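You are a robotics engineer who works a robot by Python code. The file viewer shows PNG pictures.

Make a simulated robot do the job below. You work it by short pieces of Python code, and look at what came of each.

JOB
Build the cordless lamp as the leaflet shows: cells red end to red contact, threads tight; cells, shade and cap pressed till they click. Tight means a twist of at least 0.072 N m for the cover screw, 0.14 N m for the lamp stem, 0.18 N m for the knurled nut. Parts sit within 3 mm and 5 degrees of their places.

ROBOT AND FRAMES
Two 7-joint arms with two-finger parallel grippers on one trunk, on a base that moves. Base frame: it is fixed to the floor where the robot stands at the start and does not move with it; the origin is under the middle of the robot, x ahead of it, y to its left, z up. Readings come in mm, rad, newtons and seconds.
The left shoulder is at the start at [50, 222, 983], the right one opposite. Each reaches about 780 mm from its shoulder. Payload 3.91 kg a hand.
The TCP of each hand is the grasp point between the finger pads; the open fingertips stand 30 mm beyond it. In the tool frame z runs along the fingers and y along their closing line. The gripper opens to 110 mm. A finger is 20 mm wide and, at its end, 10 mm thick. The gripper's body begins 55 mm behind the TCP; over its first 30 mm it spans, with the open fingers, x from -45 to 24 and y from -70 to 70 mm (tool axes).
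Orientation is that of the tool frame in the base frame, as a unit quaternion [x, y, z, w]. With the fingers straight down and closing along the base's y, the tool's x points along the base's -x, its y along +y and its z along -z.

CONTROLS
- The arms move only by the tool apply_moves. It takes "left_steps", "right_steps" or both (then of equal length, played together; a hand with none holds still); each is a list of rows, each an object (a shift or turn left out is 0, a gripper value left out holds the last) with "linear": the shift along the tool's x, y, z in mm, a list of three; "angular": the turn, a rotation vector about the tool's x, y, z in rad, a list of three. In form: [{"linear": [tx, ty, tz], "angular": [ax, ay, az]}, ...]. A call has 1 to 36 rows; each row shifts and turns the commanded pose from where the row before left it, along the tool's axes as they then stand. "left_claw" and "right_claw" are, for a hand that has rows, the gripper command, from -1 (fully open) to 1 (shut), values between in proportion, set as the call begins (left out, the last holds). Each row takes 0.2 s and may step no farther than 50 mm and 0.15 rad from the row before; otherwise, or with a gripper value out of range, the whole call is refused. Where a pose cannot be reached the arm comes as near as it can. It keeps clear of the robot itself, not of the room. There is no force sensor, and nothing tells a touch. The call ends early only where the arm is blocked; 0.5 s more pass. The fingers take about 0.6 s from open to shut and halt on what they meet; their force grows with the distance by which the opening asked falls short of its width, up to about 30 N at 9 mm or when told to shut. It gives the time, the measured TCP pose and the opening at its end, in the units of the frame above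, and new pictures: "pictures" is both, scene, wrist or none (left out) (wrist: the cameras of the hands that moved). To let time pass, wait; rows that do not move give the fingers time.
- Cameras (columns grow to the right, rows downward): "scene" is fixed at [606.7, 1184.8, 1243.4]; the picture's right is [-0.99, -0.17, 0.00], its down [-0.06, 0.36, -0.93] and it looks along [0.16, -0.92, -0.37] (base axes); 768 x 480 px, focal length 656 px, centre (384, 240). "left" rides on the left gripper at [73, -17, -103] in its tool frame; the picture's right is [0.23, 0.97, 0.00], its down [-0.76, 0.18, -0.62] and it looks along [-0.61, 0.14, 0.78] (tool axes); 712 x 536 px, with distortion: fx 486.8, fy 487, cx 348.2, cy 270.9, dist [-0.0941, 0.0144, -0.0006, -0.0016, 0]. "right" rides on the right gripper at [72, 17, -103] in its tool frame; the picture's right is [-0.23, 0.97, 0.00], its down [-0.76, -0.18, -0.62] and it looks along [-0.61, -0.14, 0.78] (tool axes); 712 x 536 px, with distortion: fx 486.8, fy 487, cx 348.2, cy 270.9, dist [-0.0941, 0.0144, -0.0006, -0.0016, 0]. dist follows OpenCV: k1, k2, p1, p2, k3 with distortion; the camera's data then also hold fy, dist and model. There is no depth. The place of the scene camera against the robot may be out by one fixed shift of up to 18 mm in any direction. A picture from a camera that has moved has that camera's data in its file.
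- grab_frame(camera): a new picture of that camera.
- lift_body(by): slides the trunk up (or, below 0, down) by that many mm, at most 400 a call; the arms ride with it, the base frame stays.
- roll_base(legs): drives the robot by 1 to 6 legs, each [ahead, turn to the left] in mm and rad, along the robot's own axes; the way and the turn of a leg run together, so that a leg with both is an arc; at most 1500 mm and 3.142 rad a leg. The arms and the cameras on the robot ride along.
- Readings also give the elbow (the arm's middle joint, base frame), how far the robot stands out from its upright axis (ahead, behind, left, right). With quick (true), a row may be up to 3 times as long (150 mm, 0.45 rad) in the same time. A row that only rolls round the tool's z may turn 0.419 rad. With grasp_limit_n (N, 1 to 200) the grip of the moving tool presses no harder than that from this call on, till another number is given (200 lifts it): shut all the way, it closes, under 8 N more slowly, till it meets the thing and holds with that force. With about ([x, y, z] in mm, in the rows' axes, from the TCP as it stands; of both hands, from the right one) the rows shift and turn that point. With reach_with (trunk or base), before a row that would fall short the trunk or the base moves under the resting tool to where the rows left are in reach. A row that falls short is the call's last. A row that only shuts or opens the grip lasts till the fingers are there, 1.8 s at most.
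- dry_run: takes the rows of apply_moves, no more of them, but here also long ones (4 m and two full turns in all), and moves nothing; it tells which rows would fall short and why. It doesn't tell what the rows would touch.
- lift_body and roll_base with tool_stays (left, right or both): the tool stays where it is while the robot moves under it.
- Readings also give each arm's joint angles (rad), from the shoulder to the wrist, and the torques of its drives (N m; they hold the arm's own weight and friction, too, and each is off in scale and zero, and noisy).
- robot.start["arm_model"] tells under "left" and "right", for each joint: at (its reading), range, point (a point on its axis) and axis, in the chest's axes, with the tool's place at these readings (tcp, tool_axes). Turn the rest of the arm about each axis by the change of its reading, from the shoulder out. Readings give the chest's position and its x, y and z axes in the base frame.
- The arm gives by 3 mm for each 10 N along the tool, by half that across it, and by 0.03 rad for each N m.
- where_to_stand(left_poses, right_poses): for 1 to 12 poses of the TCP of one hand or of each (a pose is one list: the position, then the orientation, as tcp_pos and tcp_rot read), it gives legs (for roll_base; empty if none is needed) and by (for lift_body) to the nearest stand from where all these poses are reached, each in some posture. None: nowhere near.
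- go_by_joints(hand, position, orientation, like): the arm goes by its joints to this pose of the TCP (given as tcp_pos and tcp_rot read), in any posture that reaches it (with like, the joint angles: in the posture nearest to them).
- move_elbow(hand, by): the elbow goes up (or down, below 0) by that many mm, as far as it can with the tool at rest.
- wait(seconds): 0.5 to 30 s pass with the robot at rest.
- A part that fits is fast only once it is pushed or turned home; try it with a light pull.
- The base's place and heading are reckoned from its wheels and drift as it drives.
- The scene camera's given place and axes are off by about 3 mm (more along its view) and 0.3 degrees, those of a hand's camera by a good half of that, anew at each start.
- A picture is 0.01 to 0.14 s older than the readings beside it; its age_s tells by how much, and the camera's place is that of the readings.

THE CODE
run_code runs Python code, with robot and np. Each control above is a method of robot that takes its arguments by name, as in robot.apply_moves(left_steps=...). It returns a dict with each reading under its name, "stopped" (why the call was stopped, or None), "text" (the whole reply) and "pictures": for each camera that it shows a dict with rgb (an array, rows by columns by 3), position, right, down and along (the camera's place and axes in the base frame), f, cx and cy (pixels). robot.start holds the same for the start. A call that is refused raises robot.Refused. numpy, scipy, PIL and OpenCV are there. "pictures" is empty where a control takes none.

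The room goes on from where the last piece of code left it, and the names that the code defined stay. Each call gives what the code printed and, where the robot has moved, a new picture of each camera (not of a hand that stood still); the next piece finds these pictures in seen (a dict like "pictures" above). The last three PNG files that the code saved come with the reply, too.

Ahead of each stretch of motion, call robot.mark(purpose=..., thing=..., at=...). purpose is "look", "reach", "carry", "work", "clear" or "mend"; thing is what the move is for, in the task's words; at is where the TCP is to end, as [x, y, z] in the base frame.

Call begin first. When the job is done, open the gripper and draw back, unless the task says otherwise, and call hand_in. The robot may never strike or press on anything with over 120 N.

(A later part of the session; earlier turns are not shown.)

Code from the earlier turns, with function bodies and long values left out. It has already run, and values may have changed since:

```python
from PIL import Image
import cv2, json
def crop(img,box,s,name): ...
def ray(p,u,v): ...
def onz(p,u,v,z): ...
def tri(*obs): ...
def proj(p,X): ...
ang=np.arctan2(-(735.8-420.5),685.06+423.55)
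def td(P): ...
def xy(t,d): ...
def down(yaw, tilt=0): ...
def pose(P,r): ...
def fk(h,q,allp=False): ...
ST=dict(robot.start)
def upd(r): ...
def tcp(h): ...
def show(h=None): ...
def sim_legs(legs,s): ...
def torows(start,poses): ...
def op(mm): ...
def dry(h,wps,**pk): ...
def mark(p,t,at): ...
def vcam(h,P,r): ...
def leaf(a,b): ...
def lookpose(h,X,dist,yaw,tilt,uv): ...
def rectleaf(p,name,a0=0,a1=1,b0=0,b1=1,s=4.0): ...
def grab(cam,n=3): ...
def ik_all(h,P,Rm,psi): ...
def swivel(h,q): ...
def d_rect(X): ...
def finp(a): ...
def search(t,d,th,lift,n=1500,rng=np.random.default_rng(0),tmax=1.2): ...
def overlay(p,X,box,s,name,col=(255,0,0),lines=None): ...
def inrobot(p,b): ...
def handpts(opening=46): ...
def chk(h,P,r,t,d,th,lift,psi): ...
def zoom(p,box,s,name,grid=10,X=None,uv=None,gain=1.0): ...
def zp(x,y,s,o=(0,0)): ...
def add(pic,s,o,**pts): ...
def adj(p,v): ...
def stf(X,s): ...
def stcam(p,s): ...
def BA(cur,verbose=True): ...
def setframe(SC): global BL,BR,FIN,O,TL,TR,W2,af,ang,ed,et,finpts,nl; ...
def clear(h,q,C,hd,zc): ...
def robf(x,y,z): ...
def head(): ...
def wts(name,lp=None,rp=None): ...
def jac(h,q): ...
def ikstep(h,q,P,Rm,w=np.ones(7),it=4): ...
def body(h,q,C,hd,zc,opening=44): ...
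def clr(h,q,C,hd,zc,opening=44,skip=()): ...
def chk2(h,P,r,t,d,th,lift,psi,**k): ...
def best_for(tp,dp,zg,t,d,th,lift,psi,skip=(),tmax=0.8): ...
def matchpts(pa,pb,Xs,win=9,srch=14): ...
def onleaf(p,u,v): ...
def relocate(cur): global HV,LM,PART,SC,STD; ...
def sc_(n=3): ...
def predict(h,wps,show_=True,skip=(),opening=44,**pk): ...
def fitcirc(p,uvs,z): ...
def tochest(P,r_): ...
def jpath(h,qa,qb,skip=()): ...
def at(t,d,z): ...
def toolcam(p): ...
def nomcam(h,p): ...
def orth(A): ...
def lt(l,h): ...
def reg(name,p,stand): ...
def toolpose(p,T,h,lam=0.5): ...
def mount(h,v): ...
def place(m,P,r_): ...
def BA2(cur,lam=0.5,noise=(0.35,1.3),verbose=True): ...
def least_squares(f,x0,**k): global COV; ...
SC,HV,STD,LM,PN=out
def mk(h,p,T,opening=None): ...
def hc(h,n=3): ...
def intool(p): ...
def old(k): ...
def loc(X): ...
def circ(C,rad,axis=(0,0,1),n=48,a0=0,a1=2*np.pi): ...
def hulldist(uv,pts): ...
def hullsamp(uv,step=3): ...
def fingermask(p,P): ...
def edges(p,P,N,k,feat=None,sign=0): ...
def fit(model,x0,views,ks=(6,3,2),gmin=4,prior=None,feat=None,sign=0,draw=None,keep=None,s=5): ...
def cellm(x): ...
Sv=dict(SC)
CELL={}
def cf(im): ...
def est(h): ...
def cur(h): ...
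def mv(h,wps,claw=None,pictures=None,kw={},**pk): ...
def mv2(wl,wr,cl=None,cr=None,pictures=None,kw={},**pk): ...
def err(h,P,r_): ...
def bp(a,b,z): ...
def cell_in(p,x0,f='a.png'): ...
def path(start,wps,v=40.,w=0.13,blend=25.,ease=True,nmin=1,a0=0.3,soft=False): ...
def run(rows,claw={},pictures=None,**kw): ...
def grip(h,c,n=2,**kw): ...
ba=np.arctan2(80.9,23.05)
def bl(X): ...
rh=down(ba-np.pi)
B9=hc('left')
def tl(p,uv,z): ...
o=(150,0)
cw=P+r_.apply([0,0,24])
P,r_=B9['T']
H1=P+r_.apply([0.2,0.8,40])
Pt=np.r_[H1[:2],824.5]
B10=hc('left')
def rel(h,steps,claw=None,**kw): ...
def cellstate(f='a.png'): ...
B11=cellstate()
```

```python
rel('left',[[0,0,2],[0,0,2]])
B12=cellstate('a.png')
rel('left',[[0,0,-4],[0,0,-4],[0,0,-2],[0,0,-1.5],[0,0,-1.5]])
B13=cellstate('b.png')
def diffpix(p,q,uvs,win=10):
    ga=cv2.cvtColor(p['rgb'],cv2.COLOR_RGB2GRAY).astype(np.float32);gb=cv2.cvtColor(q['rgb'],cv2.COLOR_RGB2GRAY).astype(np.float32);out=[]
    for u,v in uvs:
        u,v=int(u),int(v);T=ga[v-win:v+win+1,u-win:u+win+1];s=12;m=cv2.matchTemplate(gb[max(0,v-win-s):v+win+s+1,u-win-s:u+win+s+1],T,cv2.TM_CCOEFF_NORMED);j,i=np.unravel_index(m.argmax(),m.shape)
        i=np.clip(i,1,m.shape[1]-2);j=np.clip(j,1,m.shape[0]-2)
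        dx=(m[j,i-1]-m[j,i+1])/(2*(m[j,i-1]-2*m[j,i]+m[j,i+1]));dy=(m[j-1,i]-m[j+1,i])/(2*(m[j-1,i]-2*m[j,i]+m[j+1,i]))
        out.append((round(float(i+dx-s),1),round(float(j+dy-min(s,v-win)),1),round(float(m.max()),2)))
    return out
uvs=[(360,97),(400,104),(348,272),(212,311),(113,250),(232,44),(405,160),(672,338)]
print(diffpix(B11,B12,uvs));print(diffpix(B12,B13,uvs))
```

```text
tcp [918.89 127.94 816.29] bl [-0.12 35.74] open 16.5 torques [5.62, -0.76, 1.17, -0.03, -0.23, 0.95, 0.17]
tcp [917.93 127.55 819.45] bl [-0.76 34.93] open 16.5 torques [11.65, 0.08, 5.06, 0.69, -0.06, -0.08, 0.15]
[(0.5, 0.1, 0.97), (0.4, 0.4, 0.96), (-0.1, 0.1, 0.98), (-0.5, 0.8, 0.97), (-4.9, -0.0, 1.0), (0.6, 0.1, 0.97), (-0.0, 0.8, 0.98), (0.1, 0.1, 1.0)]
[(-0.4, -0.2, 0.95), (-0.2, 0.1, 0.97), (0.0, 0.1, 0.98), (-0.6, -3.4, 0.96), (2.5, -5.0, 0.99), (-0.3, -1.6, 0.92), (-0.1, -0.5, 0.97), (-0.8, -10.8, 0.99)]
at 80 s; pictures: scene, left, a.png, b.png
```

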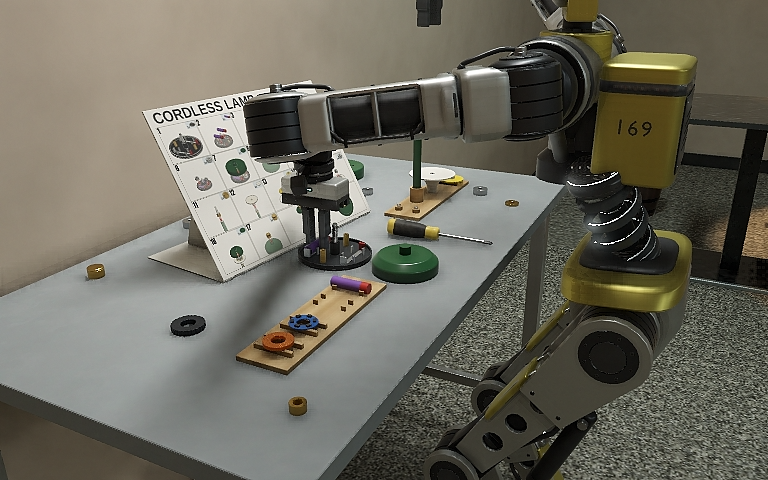

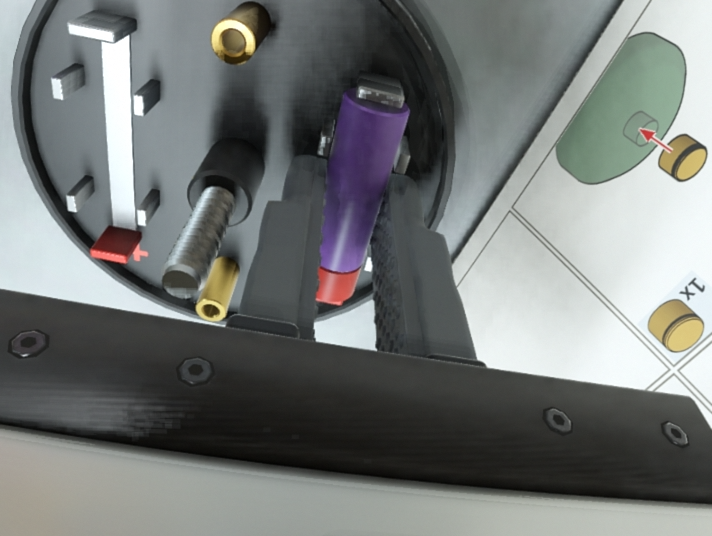

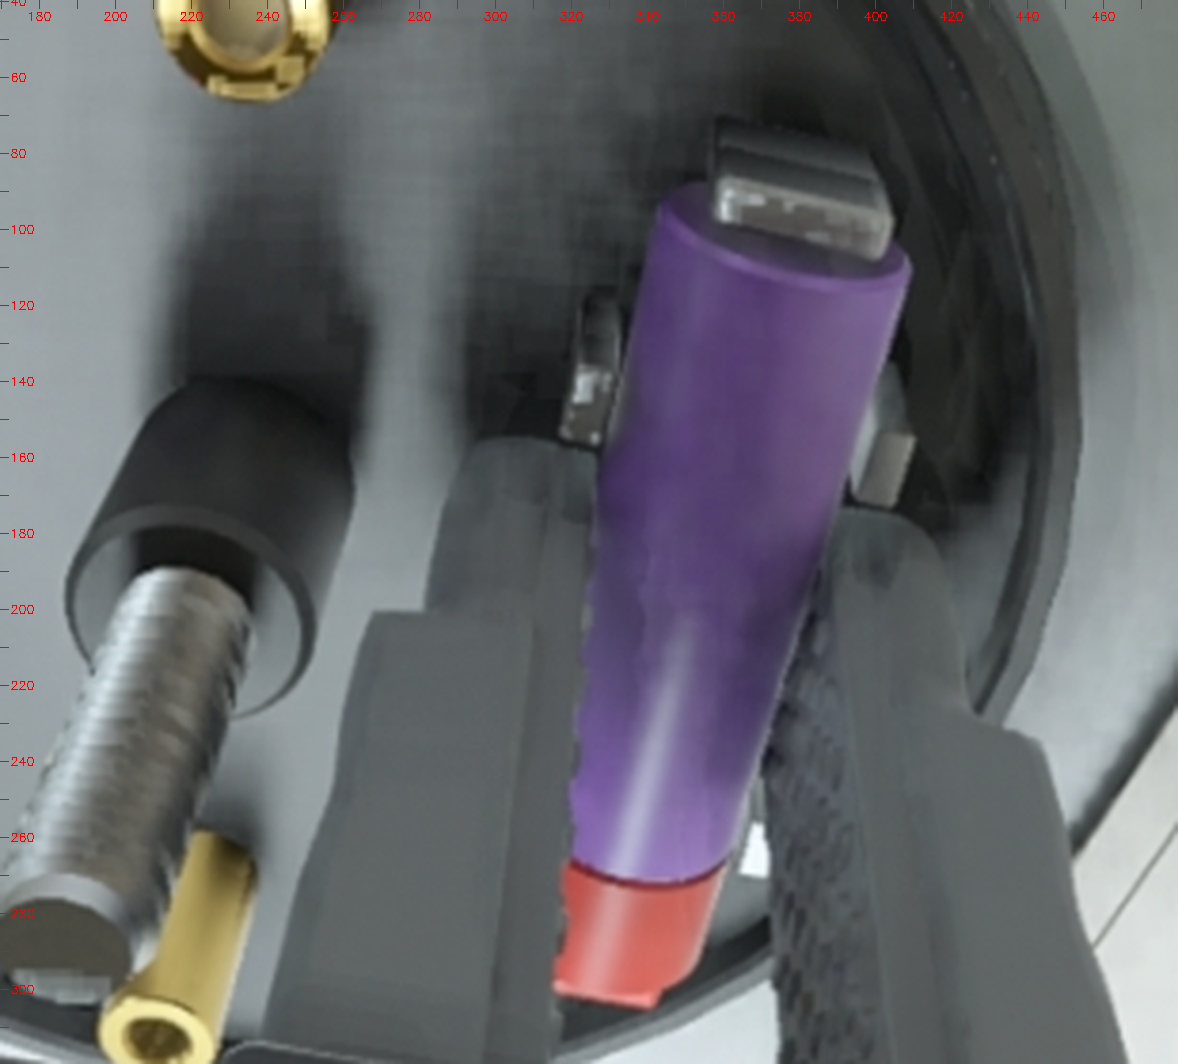

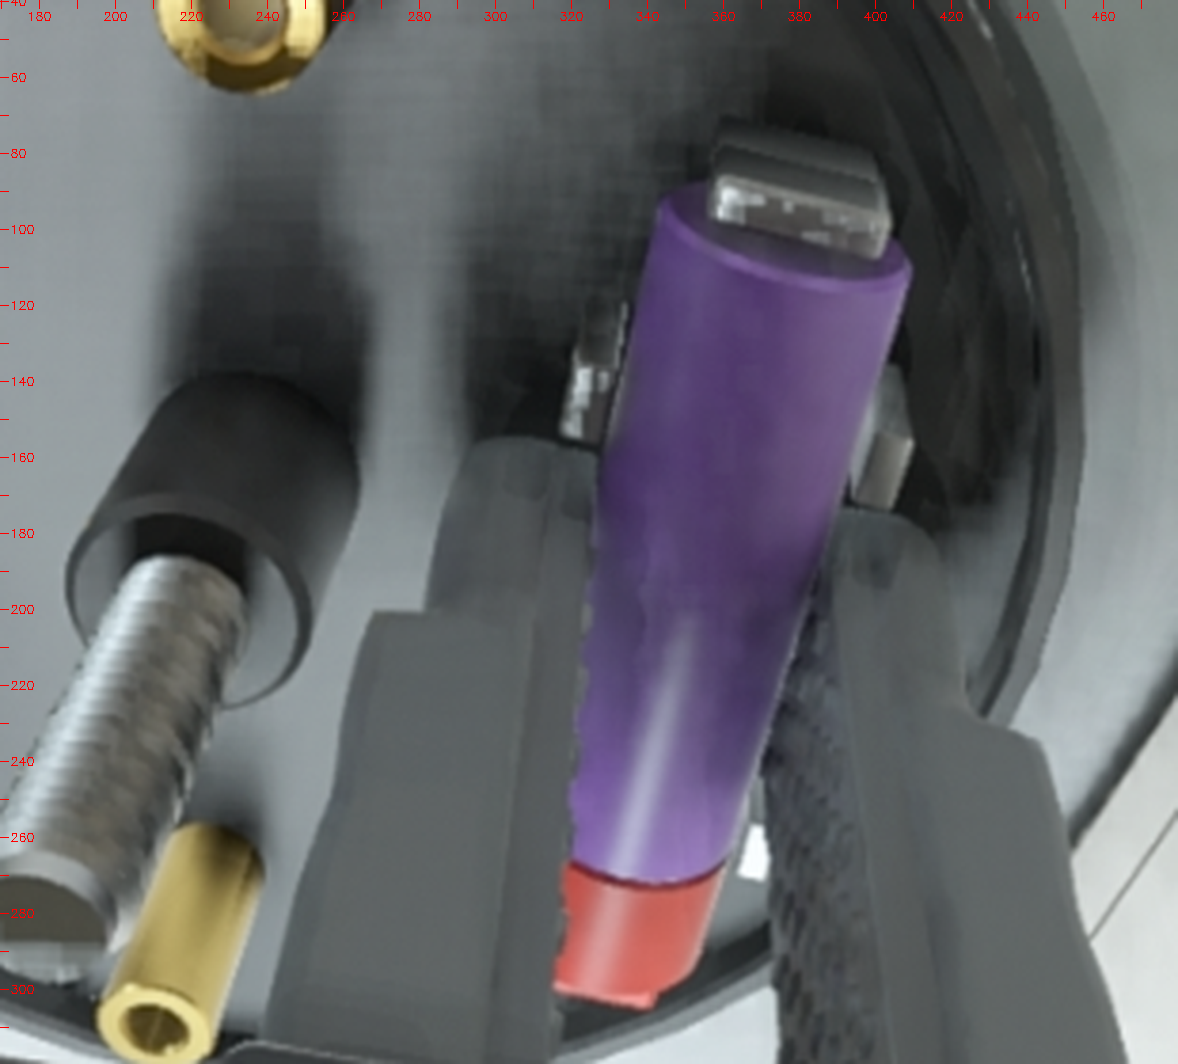

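```python
mark('clear','cell',np.r_[H1[:2],885])
rel('left',[[0,0,2],[0,0,1.8]])
grip('left',op(25),n=1)
B14=hc('left')
c=CELL['c2'];rc=down(c[3]/100-np.pi);Pc=np.r_[c[:2],818]
P0,r0=cur('left')
wp=[(P0+[0,0,68],r0),(np.r_[xy(745,235),890],down(ang-2.4)),(Pc+[0,0,48],rc)]
predict('left',wp,opening=30)
mark('reach','cell',Pc)
mv('left',wp,v=36,blend=18);show('left')
C1=hc('left')
x=fit(cellm,np.r_[c[:2],795.5,c[3],65,9],[C1],feat=cf,sign=-1,draw='b.png',prior=[20,20,0.3,20,0.5,0.3],gmin=2,ks=(10,4,2))
zoom(B14,(0,0,480,330),3,'a.png',gain=1.2,X=[bp(0,0,841.2),bp(42.2,0,805.4),bp(-42.2,0,805.4)])
```

```text
opening 24.5
q end [ 1.54  1.11 -1.75  2.37  1.41 -1.44 -1.86] min [ 1.46  0.52 -1.75  1.69  1.41 -1.49 -1.86] max [ 1.58  1.11 -1.65  2.37  1.54 -1.39 -0.34] err 0.0 swivel 1.5 {'leaf': 26, 'wall': 303, 'stem': 283, 'white': 328, 'shade': 39, 'cover': 397}
left [824.6 281.1 866.4] td [790.42 168.91] z-axis [0.004, -0.003, -1.0] open 24.5 q [1.532, 1.114, -1.733, 2.368, 1.412, -1.445, -1.859] elbow [807.7, 569.7, 1095.8]
base [464.5, 173.4, -0.32] chest [468.0, 174.0, 1104.2] t 84.8
fit [823.83 282.87 795.49 -30.58  64.25   8.79] n 176 median 0.13
at 85 s; pictures: scene, left, b.png, a.png
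```

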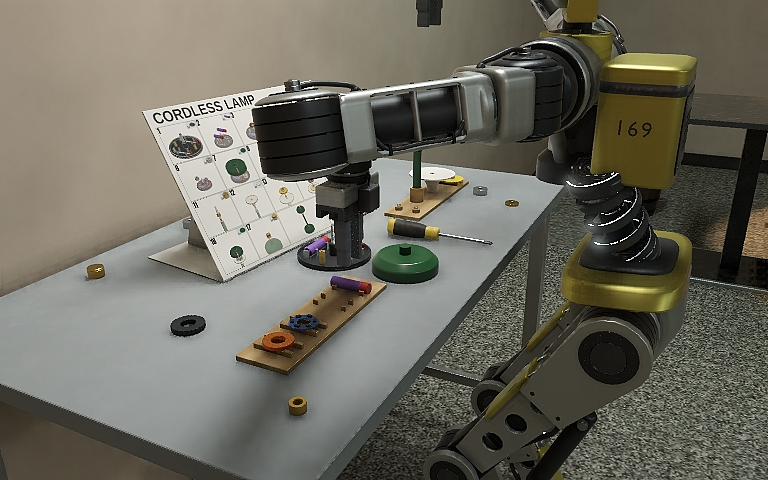

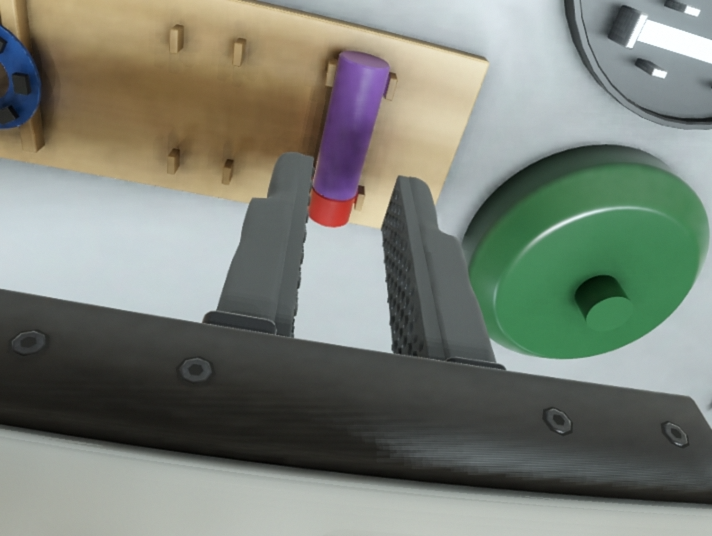

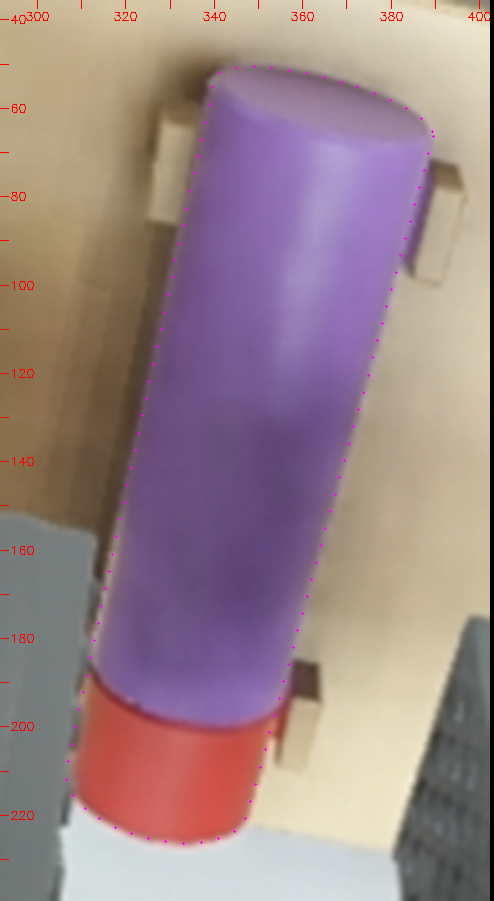

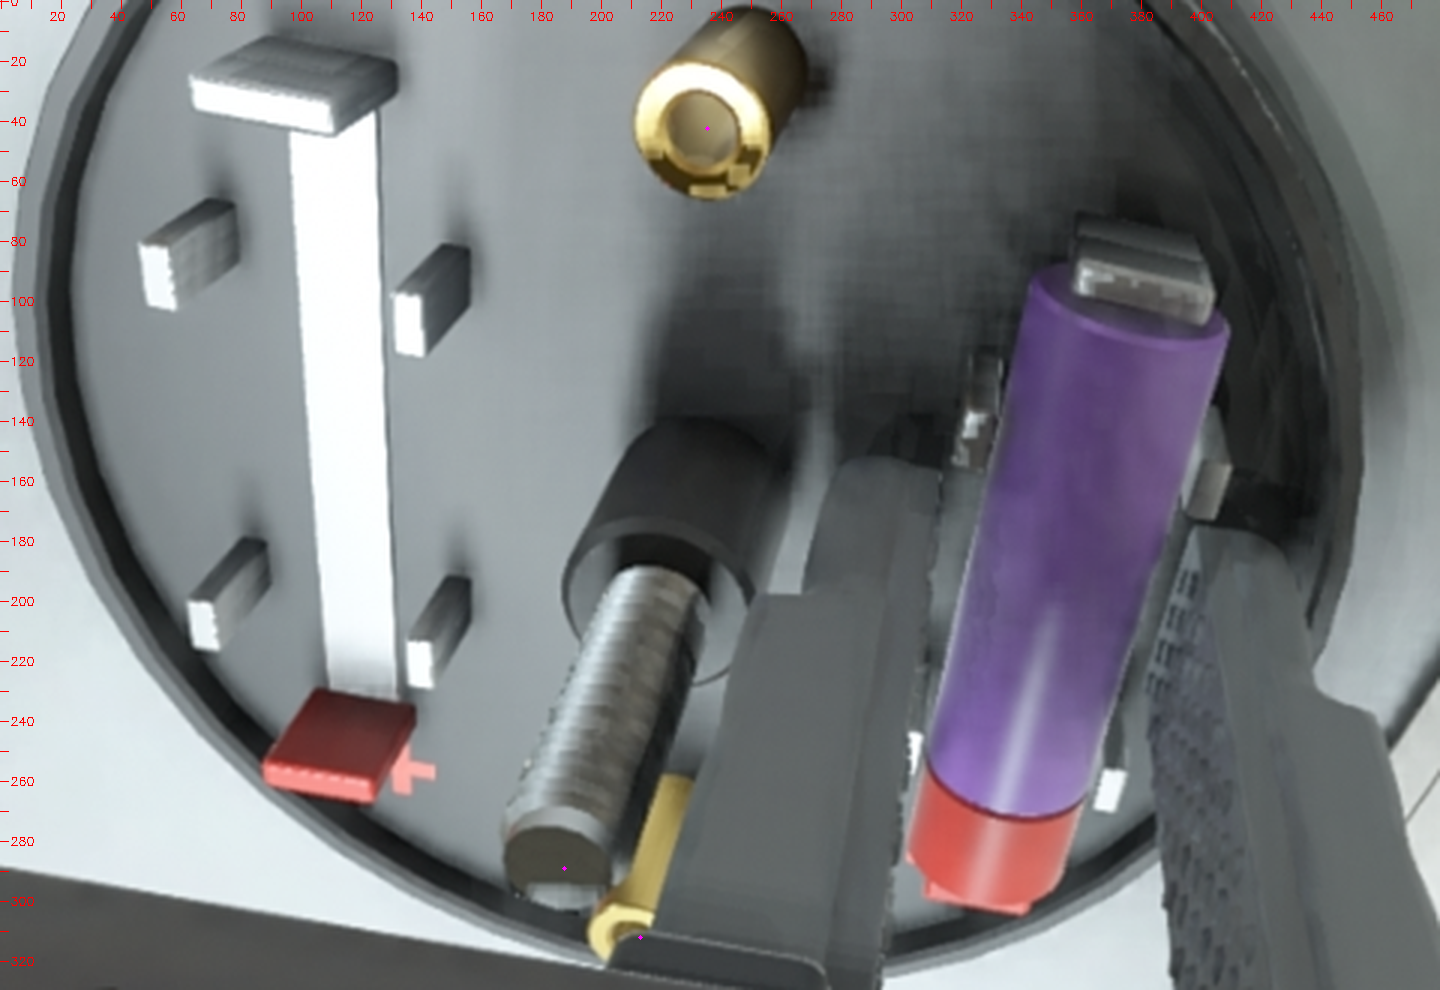

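```python
Pc=np.r_[x[:2],818.6];rc=down(x[3]/100-np.pi)
mark('reach','cell',Pc)
mv('left',[(Pc,rc)],claw=op(31),v=22);err('left',Pc,rc)
grip('left',1,n=3)
C2=hc('left');ci=cell_in(C2,[0,0,24,0,0],'b.png')
assert 15.5<ST['left_opening']<18
P0,r0=cur('left');Ph=bp(0,-36.2,838)
wp=[(P0+[0,0,50],r0),(bp(40,-42,872),rh),(bp(0,-36.2,866),rh),(Ph,rh)]
predict('left',wp,opening=18)
mark('carry','cell',bp(0,-36.2,816))
mv('left',wp,v=30,blend=18,soft=True);err('left',Ph,rh)
C3=hc('left');print(diffpix(C2,C3,[(375,110),(345,272),(335,295)],8))
zoom(C3,(230,0,600,340),3.5,'a.png',gain=1.2,X=[bp(0,0,841.2),bp(42.2,0,805.4),bp(-42.2,0,805.4)]+[bp(33.3,-36.2+s*5.8,797.3) for s in(-1,1)])
```

```text
left at [823.53 284.64 818.33] off [-0.29  1.77 -0.27] rot off mrad [ 1.79  2.29 -1.67] open 31.6 q7 -1.857
opening 16.6
fit [ 0.28  0.09 23.76 -0.1  -0.2 ] n 131 median 0.2
q end [ 1.46  0.59 -1.71  1.99  1.4  -1.43 -0.12] min [ 1.46  0.59 -1.82  1.99  1.32 -1.47 -1.86] max [ 1.56  1.11 -1.67  2.36  1.47 -1.37 -0.12] err 0.0 swivel 1.54 {'leaf': 99, 'wall': 375, 'stem': 283, 'white': 329, 'shade': 18, 'cover': 431}
left at [850.06 146.77 837.41] off [ 0.33 -1.   -0.59] rot off mrad [1.16 4.57 4.46] open 16.6 q7 -0.113
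[(-6.3, -12.3, 0.46), (3.7, -0.1, 0.56), (3.3, 0.1, 0.95)]
at 92 s; pictures: scene, left, b.png, a.png
```

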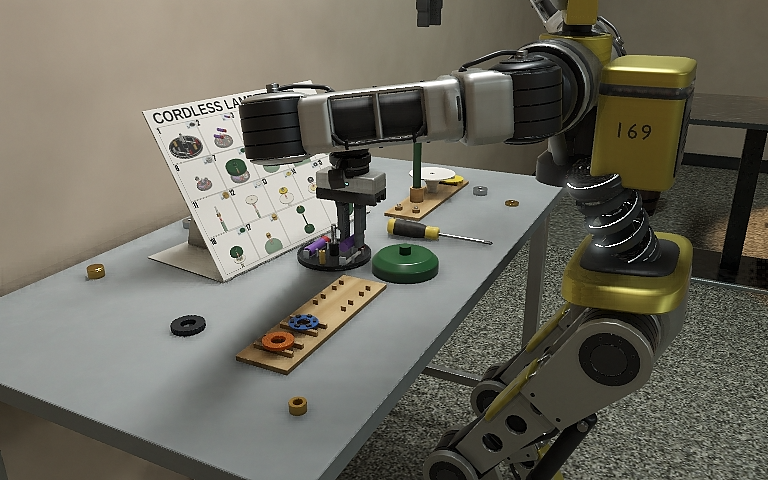

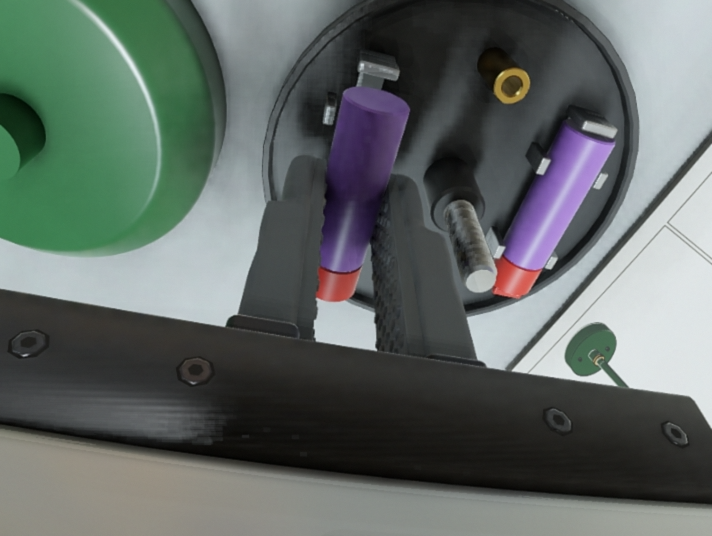

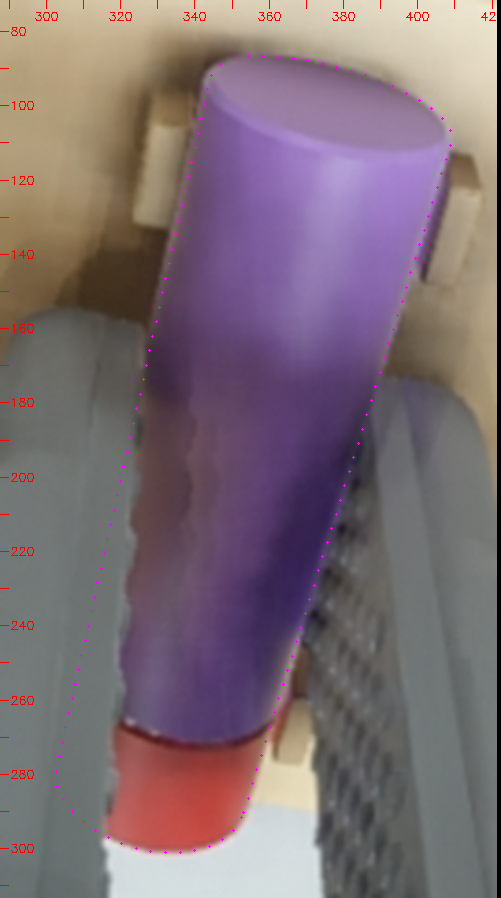

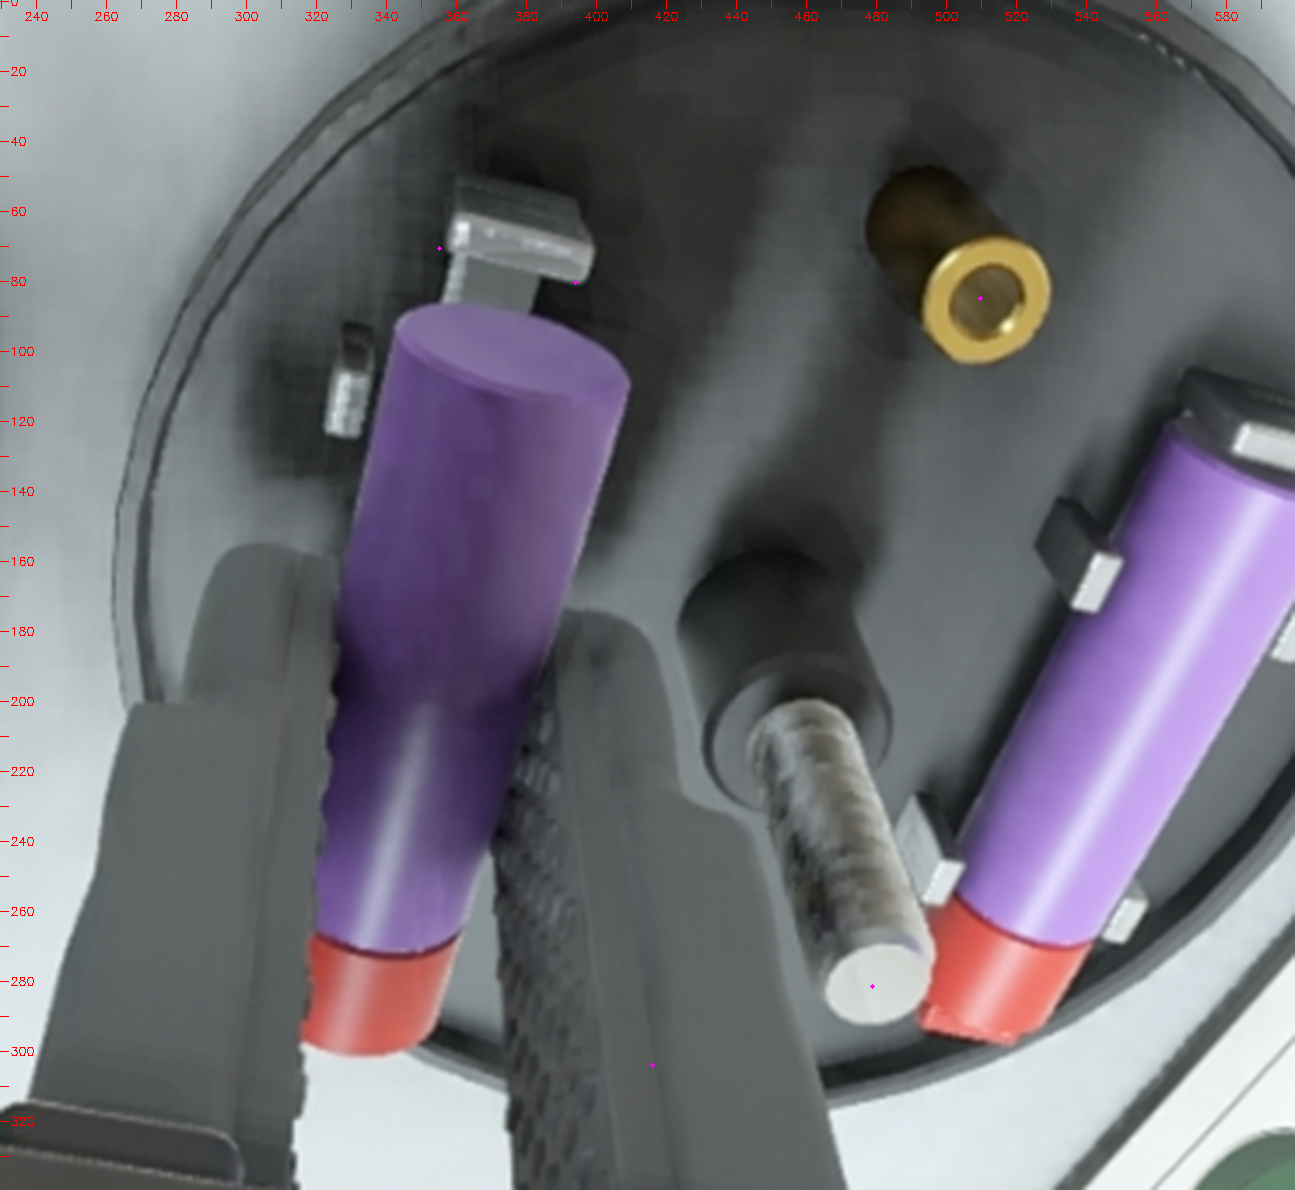

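```python
o=(230,0);T_={}
for n,uv,z in(('e1',(448,251),797.3),('e2',(586,283),797.3),('clip',(346,404),795.3),('stud',(879,984),841.2),('pL',(987,301),805.4)):
    X=onz(C3,*zp(*uv,3.5,o),z);T_[n]=tl(C3,zp(*uv,3.5,o),z);print(n,bl(X),T_[n])
tx=np.mean([(T_['e1'][0]+T_['e2'][0])/2-33.4,T_['clip'][0]-18,T_['pL'][0]-42.4,T_['stud'][0]]);ty=np.mean([(T_['e1'][1]+T_['e2'][1])/2,T_['clip'][1]+11,T_['pL'][1]-36.2,T_['stud'][1]-36.2]);print(tx,ty)
P,r_=C3['T'];H2=P+r_.apply([tx-0.1,ty,40]);Pt=np.r_[H2[:2],824.5]
mv('left',[(np.r_[H2[:2],833],rh),(Pt,rh)],v=6,blend=2);err('left',Pt,rh)
C4=hc('left');zoom(C4,(250,40,530,320),4.2,'a.png',gain=1.2)
```

```text
e1 [ 33.27 -41.23] [34.17 -5.27 40.13]
e2 [ 33.41 -29.45] [34.26  6.51 40.08]
clip [ 17.78 -46.63] [ 18.7  -10.73  42.16]
stud [0.26 0.44] [ 0.97 36.04 -3.96]
pL [42.15  0.66] [42.86 36.61 31.83]
0.7367687891776443 0.28190623103128487
left at [848.81 148.78 825.37] off [-1.51  1.43  0.87] rot off mrad [ 2.31 -4.51 -4.06] open 16.6 q7 -0.113
at 93 s; pictures: scene, left, a.png
```

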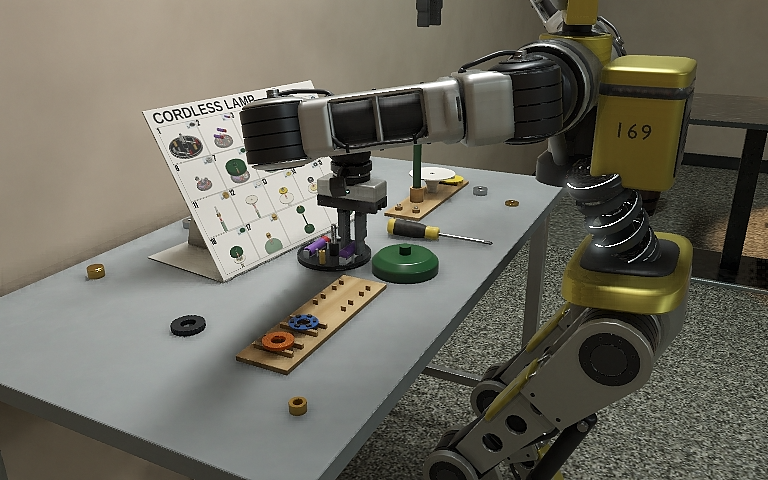

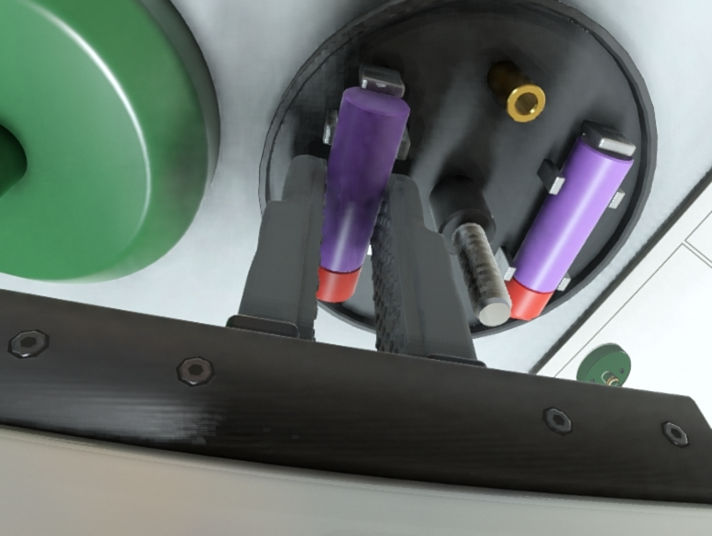

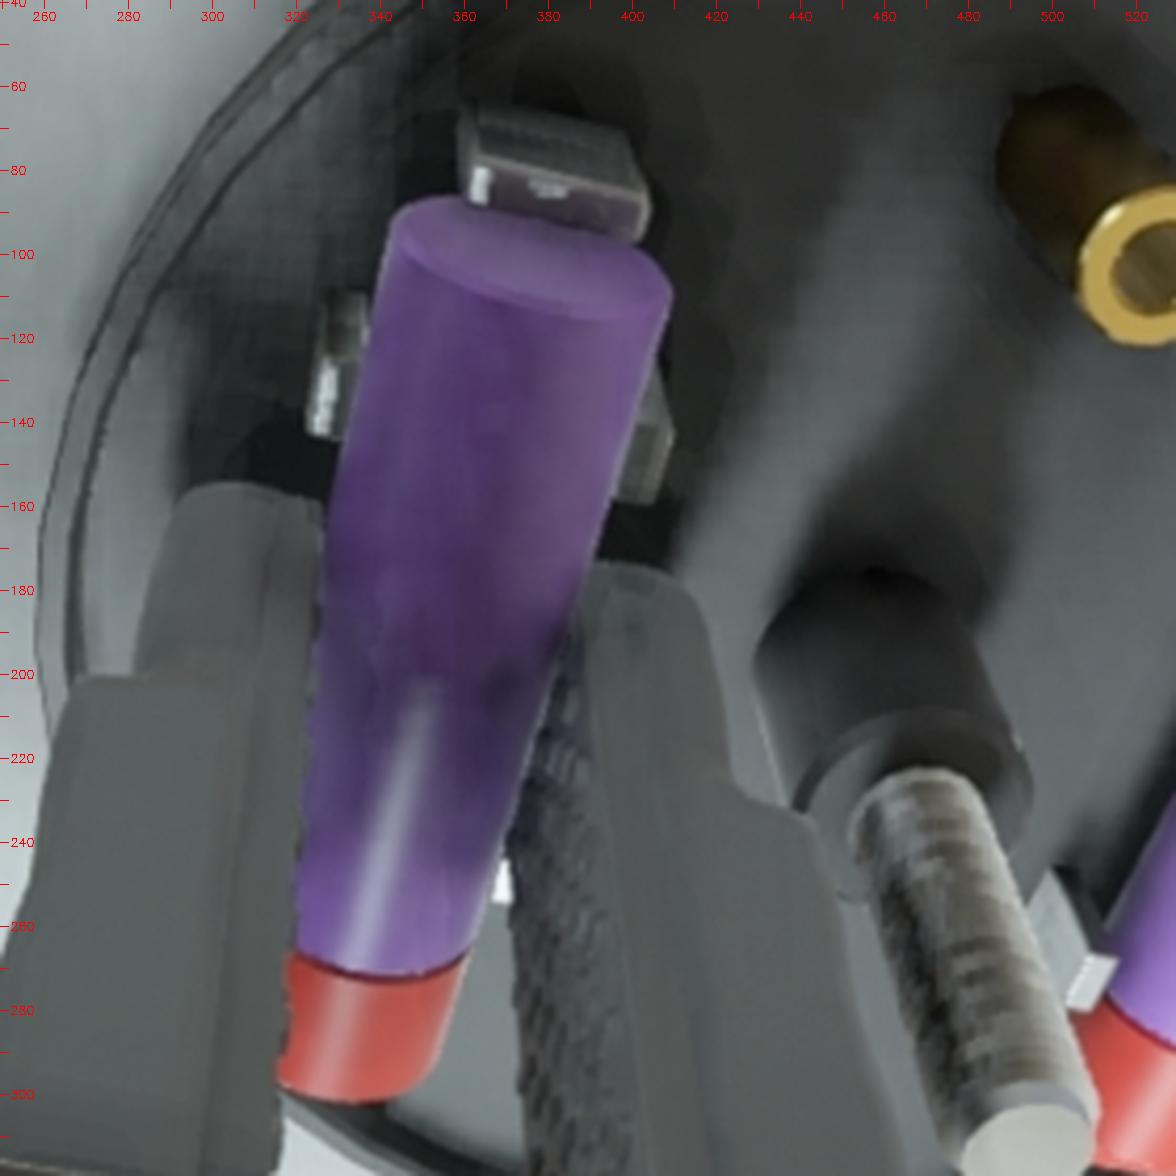

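```python
mark('work','cell',np.r_[H2[:2],816])
rel('left',[[0,0.7,2.5],[0,0,3.5],[0,0,3.5],[0,0,3],[0,0,2.5],[0,0,1.5]])
C5=hc('left');print(C5['T'][0],ST['left_joint torques'])
rel('left',[[0,0,-3.5],[0,0,-3.5],[0,0,-2],[0,0,-1.5],[0,0,-1]])
C6=hc('left');print(C6['T'][0])
print(diffpix(C5,C6,[(360,97),(400,104),(348,272),(405,160),(535,115),(150,255)]))
Image.fromarray(np.hstack([zoom(p,(280,50,480,320),4,None,gain=1.3) for p in(C5,C6)])).save('a.png')
```

```text
[849.53 148.21 815.53] [6.06, -0.12, 1.71, -0.43, -0.39, 0.3, 0.17]
[849.91 148.29 820.09]
[(0.8, 0.2, 0.95), (0.6, -0.1, 0.92), (-0.1, 0.0, 1.0), (0.1, 0.1, 0.98), (-0.2, -1.2, 0.97), (4.5, -7.5, 0.97)]
at 96 s; pictures: scene, left, a.png
```

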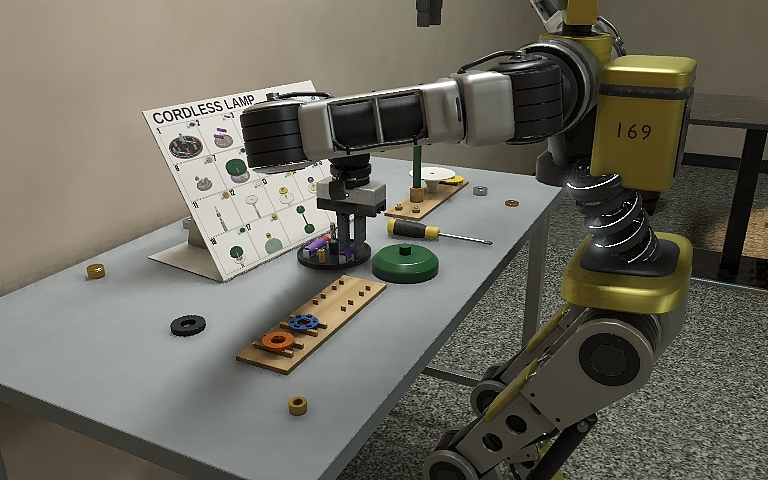

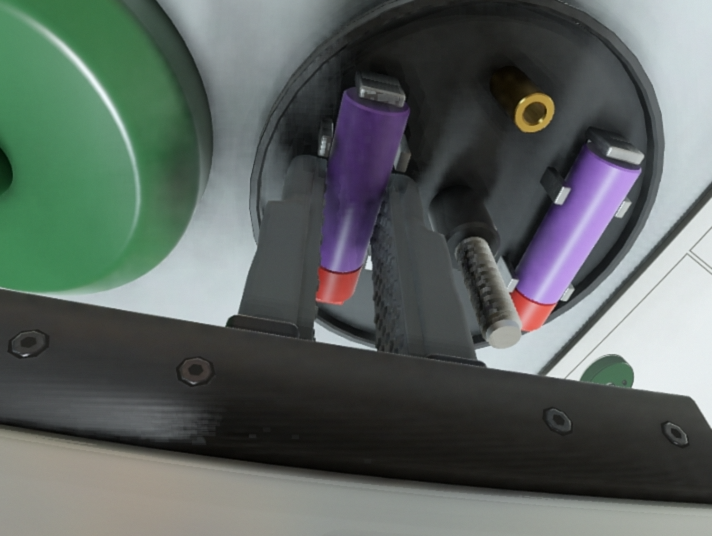

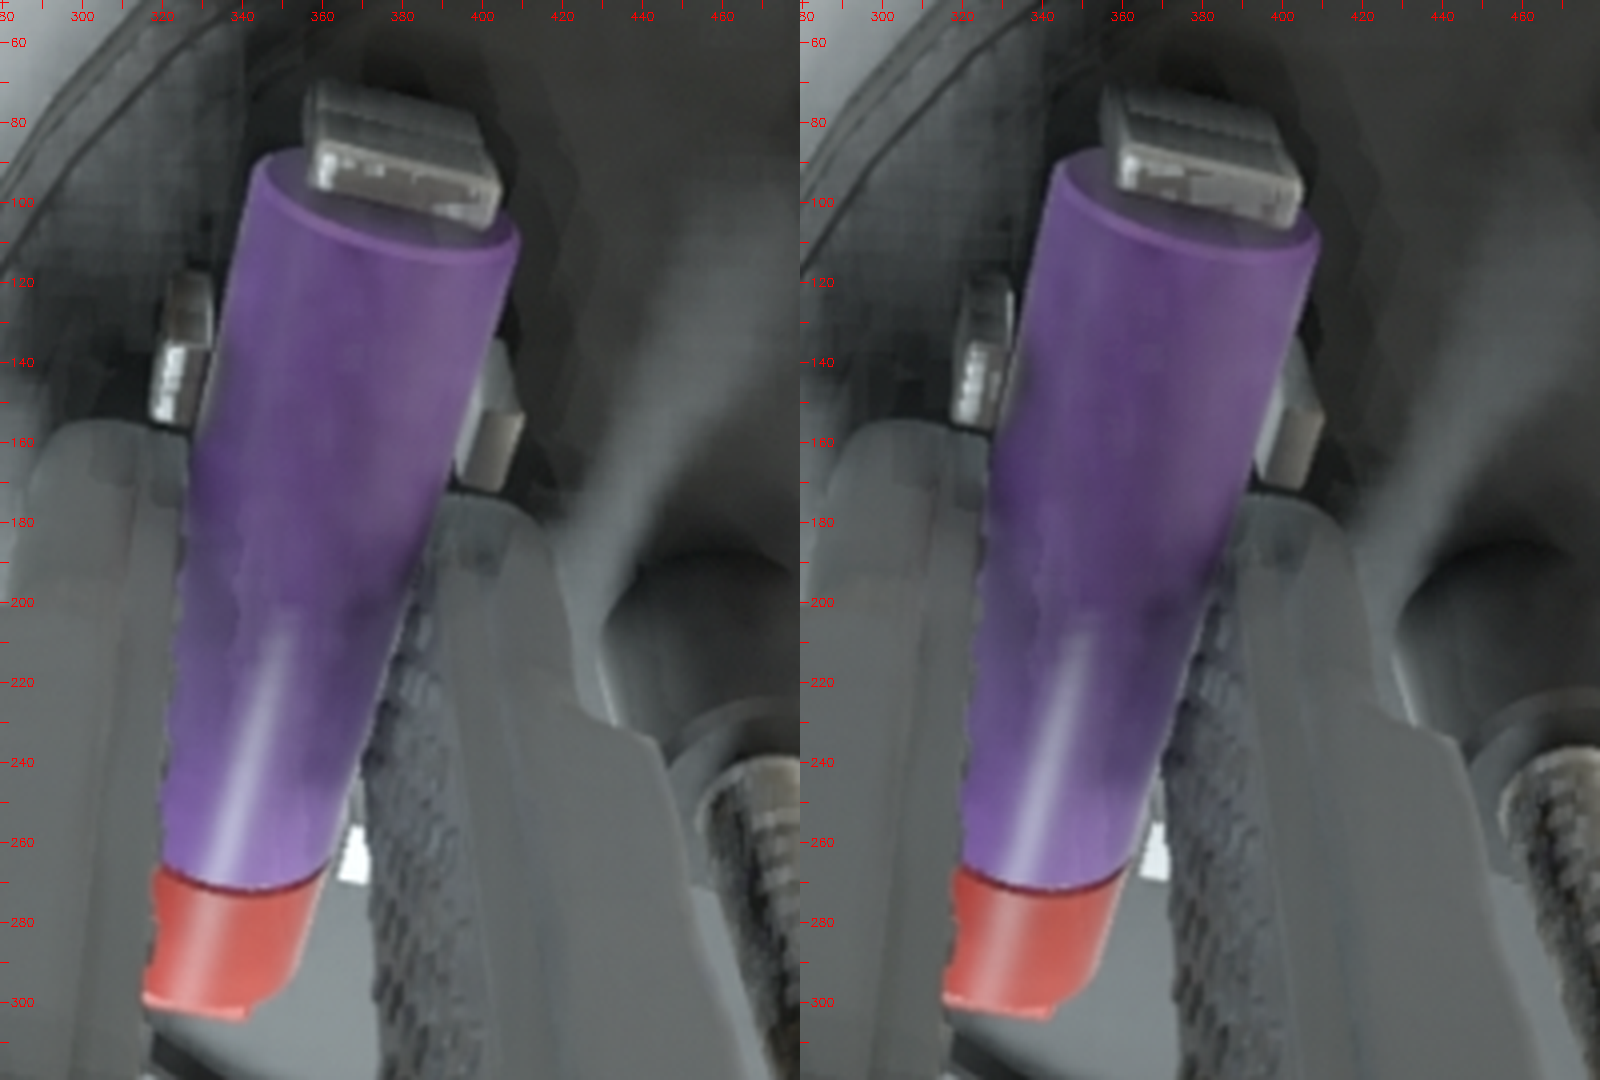

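```python
mark('clear','cell',np.r_[H2[:2],885])
rel('left',[[0,0,2.2],[0,0,2]])
grip('left',op(25),n=1)
C7=hc('left')
Po=LM['orange'];ro=down(ang);P0,r0=cur('left')
wp=[(P0+[0,0,62],r0),(np.r_[xy(850,190),890],down(ang-0.7)),(np.r_[Po[:2],865],ro)]
predict('left',wp,opening=50)
mark('reach','orange ring',np.r_[Po[:2],820])
s=cur('left');rows=torows(s,path(s,wp,v=38,blend=18))
run({'left':rows[:3]});run({'left':rows[3:]},{'left':op(53)});show('left')
D1=hc('left')
def ringm(x): return [np.vstack([circ(x[:3],x[3]),circ(x[:3]-[0,0,x[5]],x[3])]),circ(x[:3],x[4])]
xo=fit(ringm,np.r_[Po,21,10,5],[D1,old('R5'),Sv],draw='a.png',prior=[5,5,5,5,5,3],ks=(6,3,2))
zoom(C7,(380,40,680,350),3.5,'b.png',gain=1.3,X=[bp(0,0,841.2),bp(42.2,0,805.4)])
```

```text
opening 24.3
q end [ 1.5   1.68 -1.68  2.15  1.48 -1.42  0.48] min [ 1.45  0.59 -1.71  1.99  1.38 -1.51 -0.11] max [ 1.55  1.68 -1.64  2.28  1.51 -1.42  0.48] err 0.0 swivel 1.48 {'leaf': 83, 'wall': 376, 'stem': 283, 'white': 328, 'shade': 1, 'cover': 431}
left [882.9 467.9 866.8] td [986.11 168.05] z-axis [-0.001, 0.006, -1.0] open 52.4 q [1.415, 1.676, -1.59, 2.142, 1.487, -1.421, 0.487] elbow [665.8, 658.6, 1103.4]
base [464.5, 173.4, -0.32] chest [469.1, 173.1, 1101.8] t 100.9
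fit [882.09 469.18 799.02  21.05   9.53   4.41] n 452 median 0.23
at 101 s; pictures: scene, left, b.png
```

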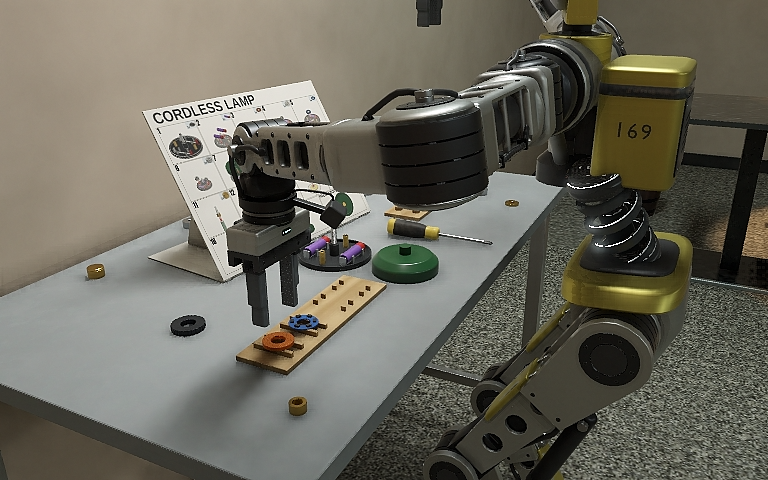

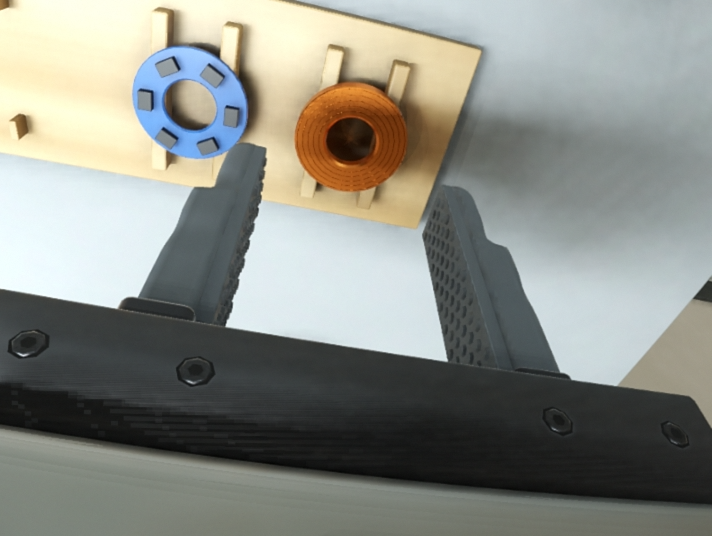

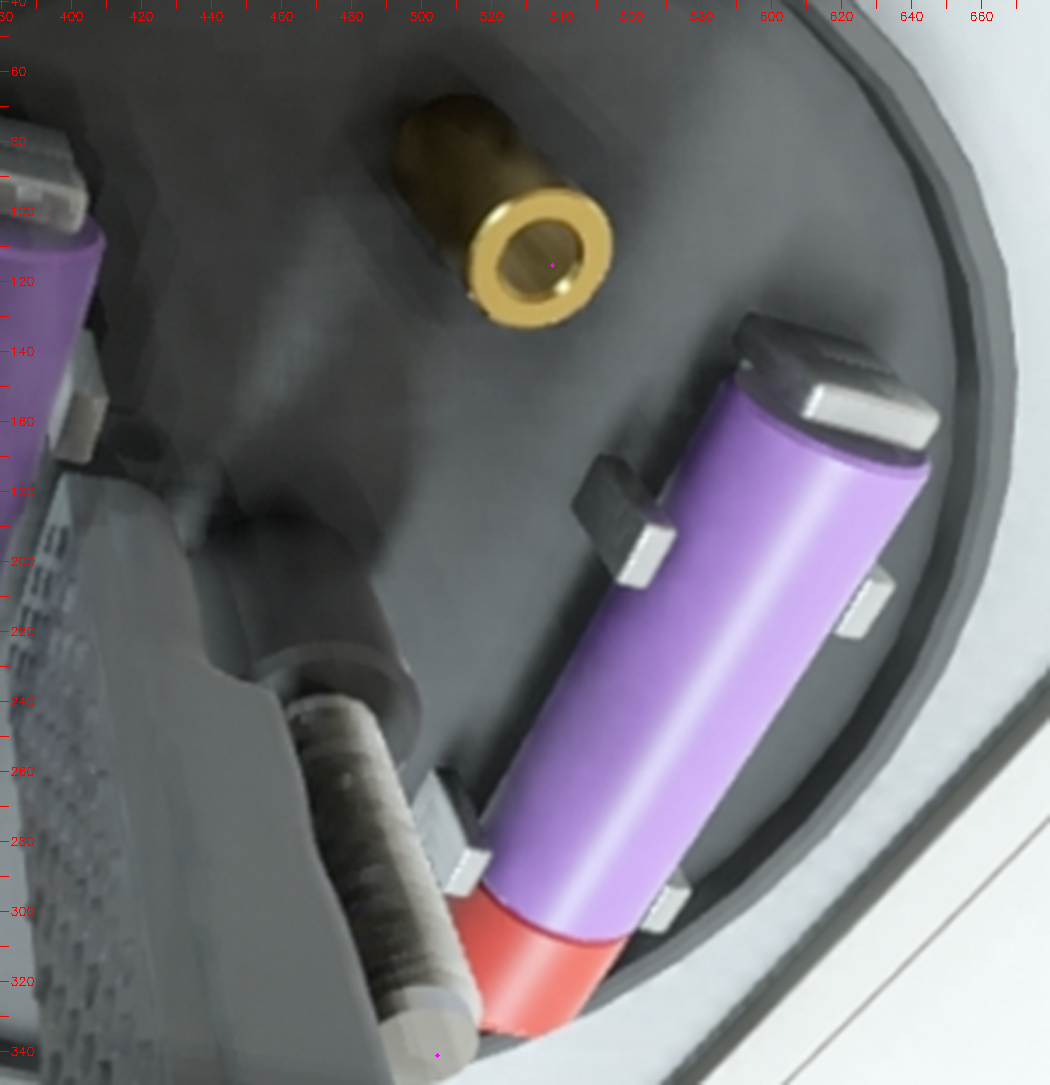

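```python
xo1=fit(ringm,xo,[D1],prior=[5,5,0.2,1,1,0.5],ks=(4,2))
Pg=np.r_[xo1[:2],822.4];ro=down(ba-np.pi/2)
mark('reach','orange ring',Pg)
mv('left',[(Pg,ro)],v=22);err('left',Pg,ro)
grip('left',1,n=3)
def tview(p):
    q=intool(p);q['open']=p['open'];q['hand']=p['hand'];return q
def held(p,r_out,r_in,th,x0,draw=None,tilt=3,**k):
    """ring in the tool frame: x = centre of its top face, two tilts (0.01 rad)"""
    def m(v):
        a=np.array([v[3]/100,v[4]/100,1.]);a/=np.linalg.norm(a)
        return [np.vstack([circ(v[:3],r_out,a),circ(v[:3]+a*th,r_out,a)])]+([circ(v[:3],r_in,a)] if r_in else [])
    return fit(m,x0,[tview(p)],prior=[5,5,1.5,tilt,tilt],draw=draw,**{'ks':(8,4,2),**k})
D2=hc('left');P,r_=D2['T'];x0=np.r_[r_.inv().apply(xo1[:3]-P),0,0];x0[1]=0;print(x0)
hi=held(D2,21.05,9.53,4.4,x0)
assert 39<ST['left_opening']<42.5
Ph=bp(0,0,880)
wp=[(P+[0,0,50],r_),(np.r_[xy(850,215),890],ro),(bp(0,0,890),ro),(Ph,ro)]
predict('left',wp)
mark('carry','orange ring',bp(0,0,815))
mv('left',wp,v=38,blend=20,soft=True);err('left',Ph,ro);show('left')
D3=hc('left');hi=held(D3,21.05,9.53,4.4,hi,'b.png')
zoom(D3,(180,0,540,320),3.6,'a.png',gain=1.3,X=[bp(0,0,841.2),bp(42.2,0,805.4),bp(-42.2,0,805.4)])
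```

```text
fit [882.11 469.23 799.02  21.07   9.51   4.35] n 242 median 0.19
left at [881.72 469.1  820.35] off [-0.38 -0.13 -2.05] rot off mrad [-2.47  2.1  -6.33] open 52.4 q7 0.517
opening 40.8
[-0.55  0.   21.32  0.    0.  ]
fit [ 0.47  0.1  22.35 -1.15 -0.16] n 242 median 0.17
q end [ 1.46  0.58 -1.54  1.88  1.47 -1.57  1.34] min [ 1.34  0.58 -1.64  1.88  1.44 -1.58  0.51] max [ 1.47  1.67 -1.52  2.21  1.5  -1.31  1.34] err 0.0 swivel 1.62 {'leaf': 92, 'wall': 352, 'stem': 269, 'white': 325, 'shade': 62, 'cover': 412}
left at [883.39 136.91 879.89] off [-1.16 -0.94 -0.11] rot off mrad [ 0.72 -6.08 -1.25] open 40.8 q7 1.351
left [883.  136.3 880.5] td [670.03 268.33] z-axis [0.006, 0.001, -1.0] open 40.8 q [1.538, 0.572, -1.635, 1.878, 1.513, -1.503, 1.351] elbow [879.2, 423.1, 1088.3]
base [464.4, 173.4, -0.32] chest [469.2, 173.2, 1101.3] t 106.6
fit [ 0.72  0.04 21.8  -0.38  0.18] n 230 median 0.18
at 107 s; pictures: scene, left, b.png, a.png
```

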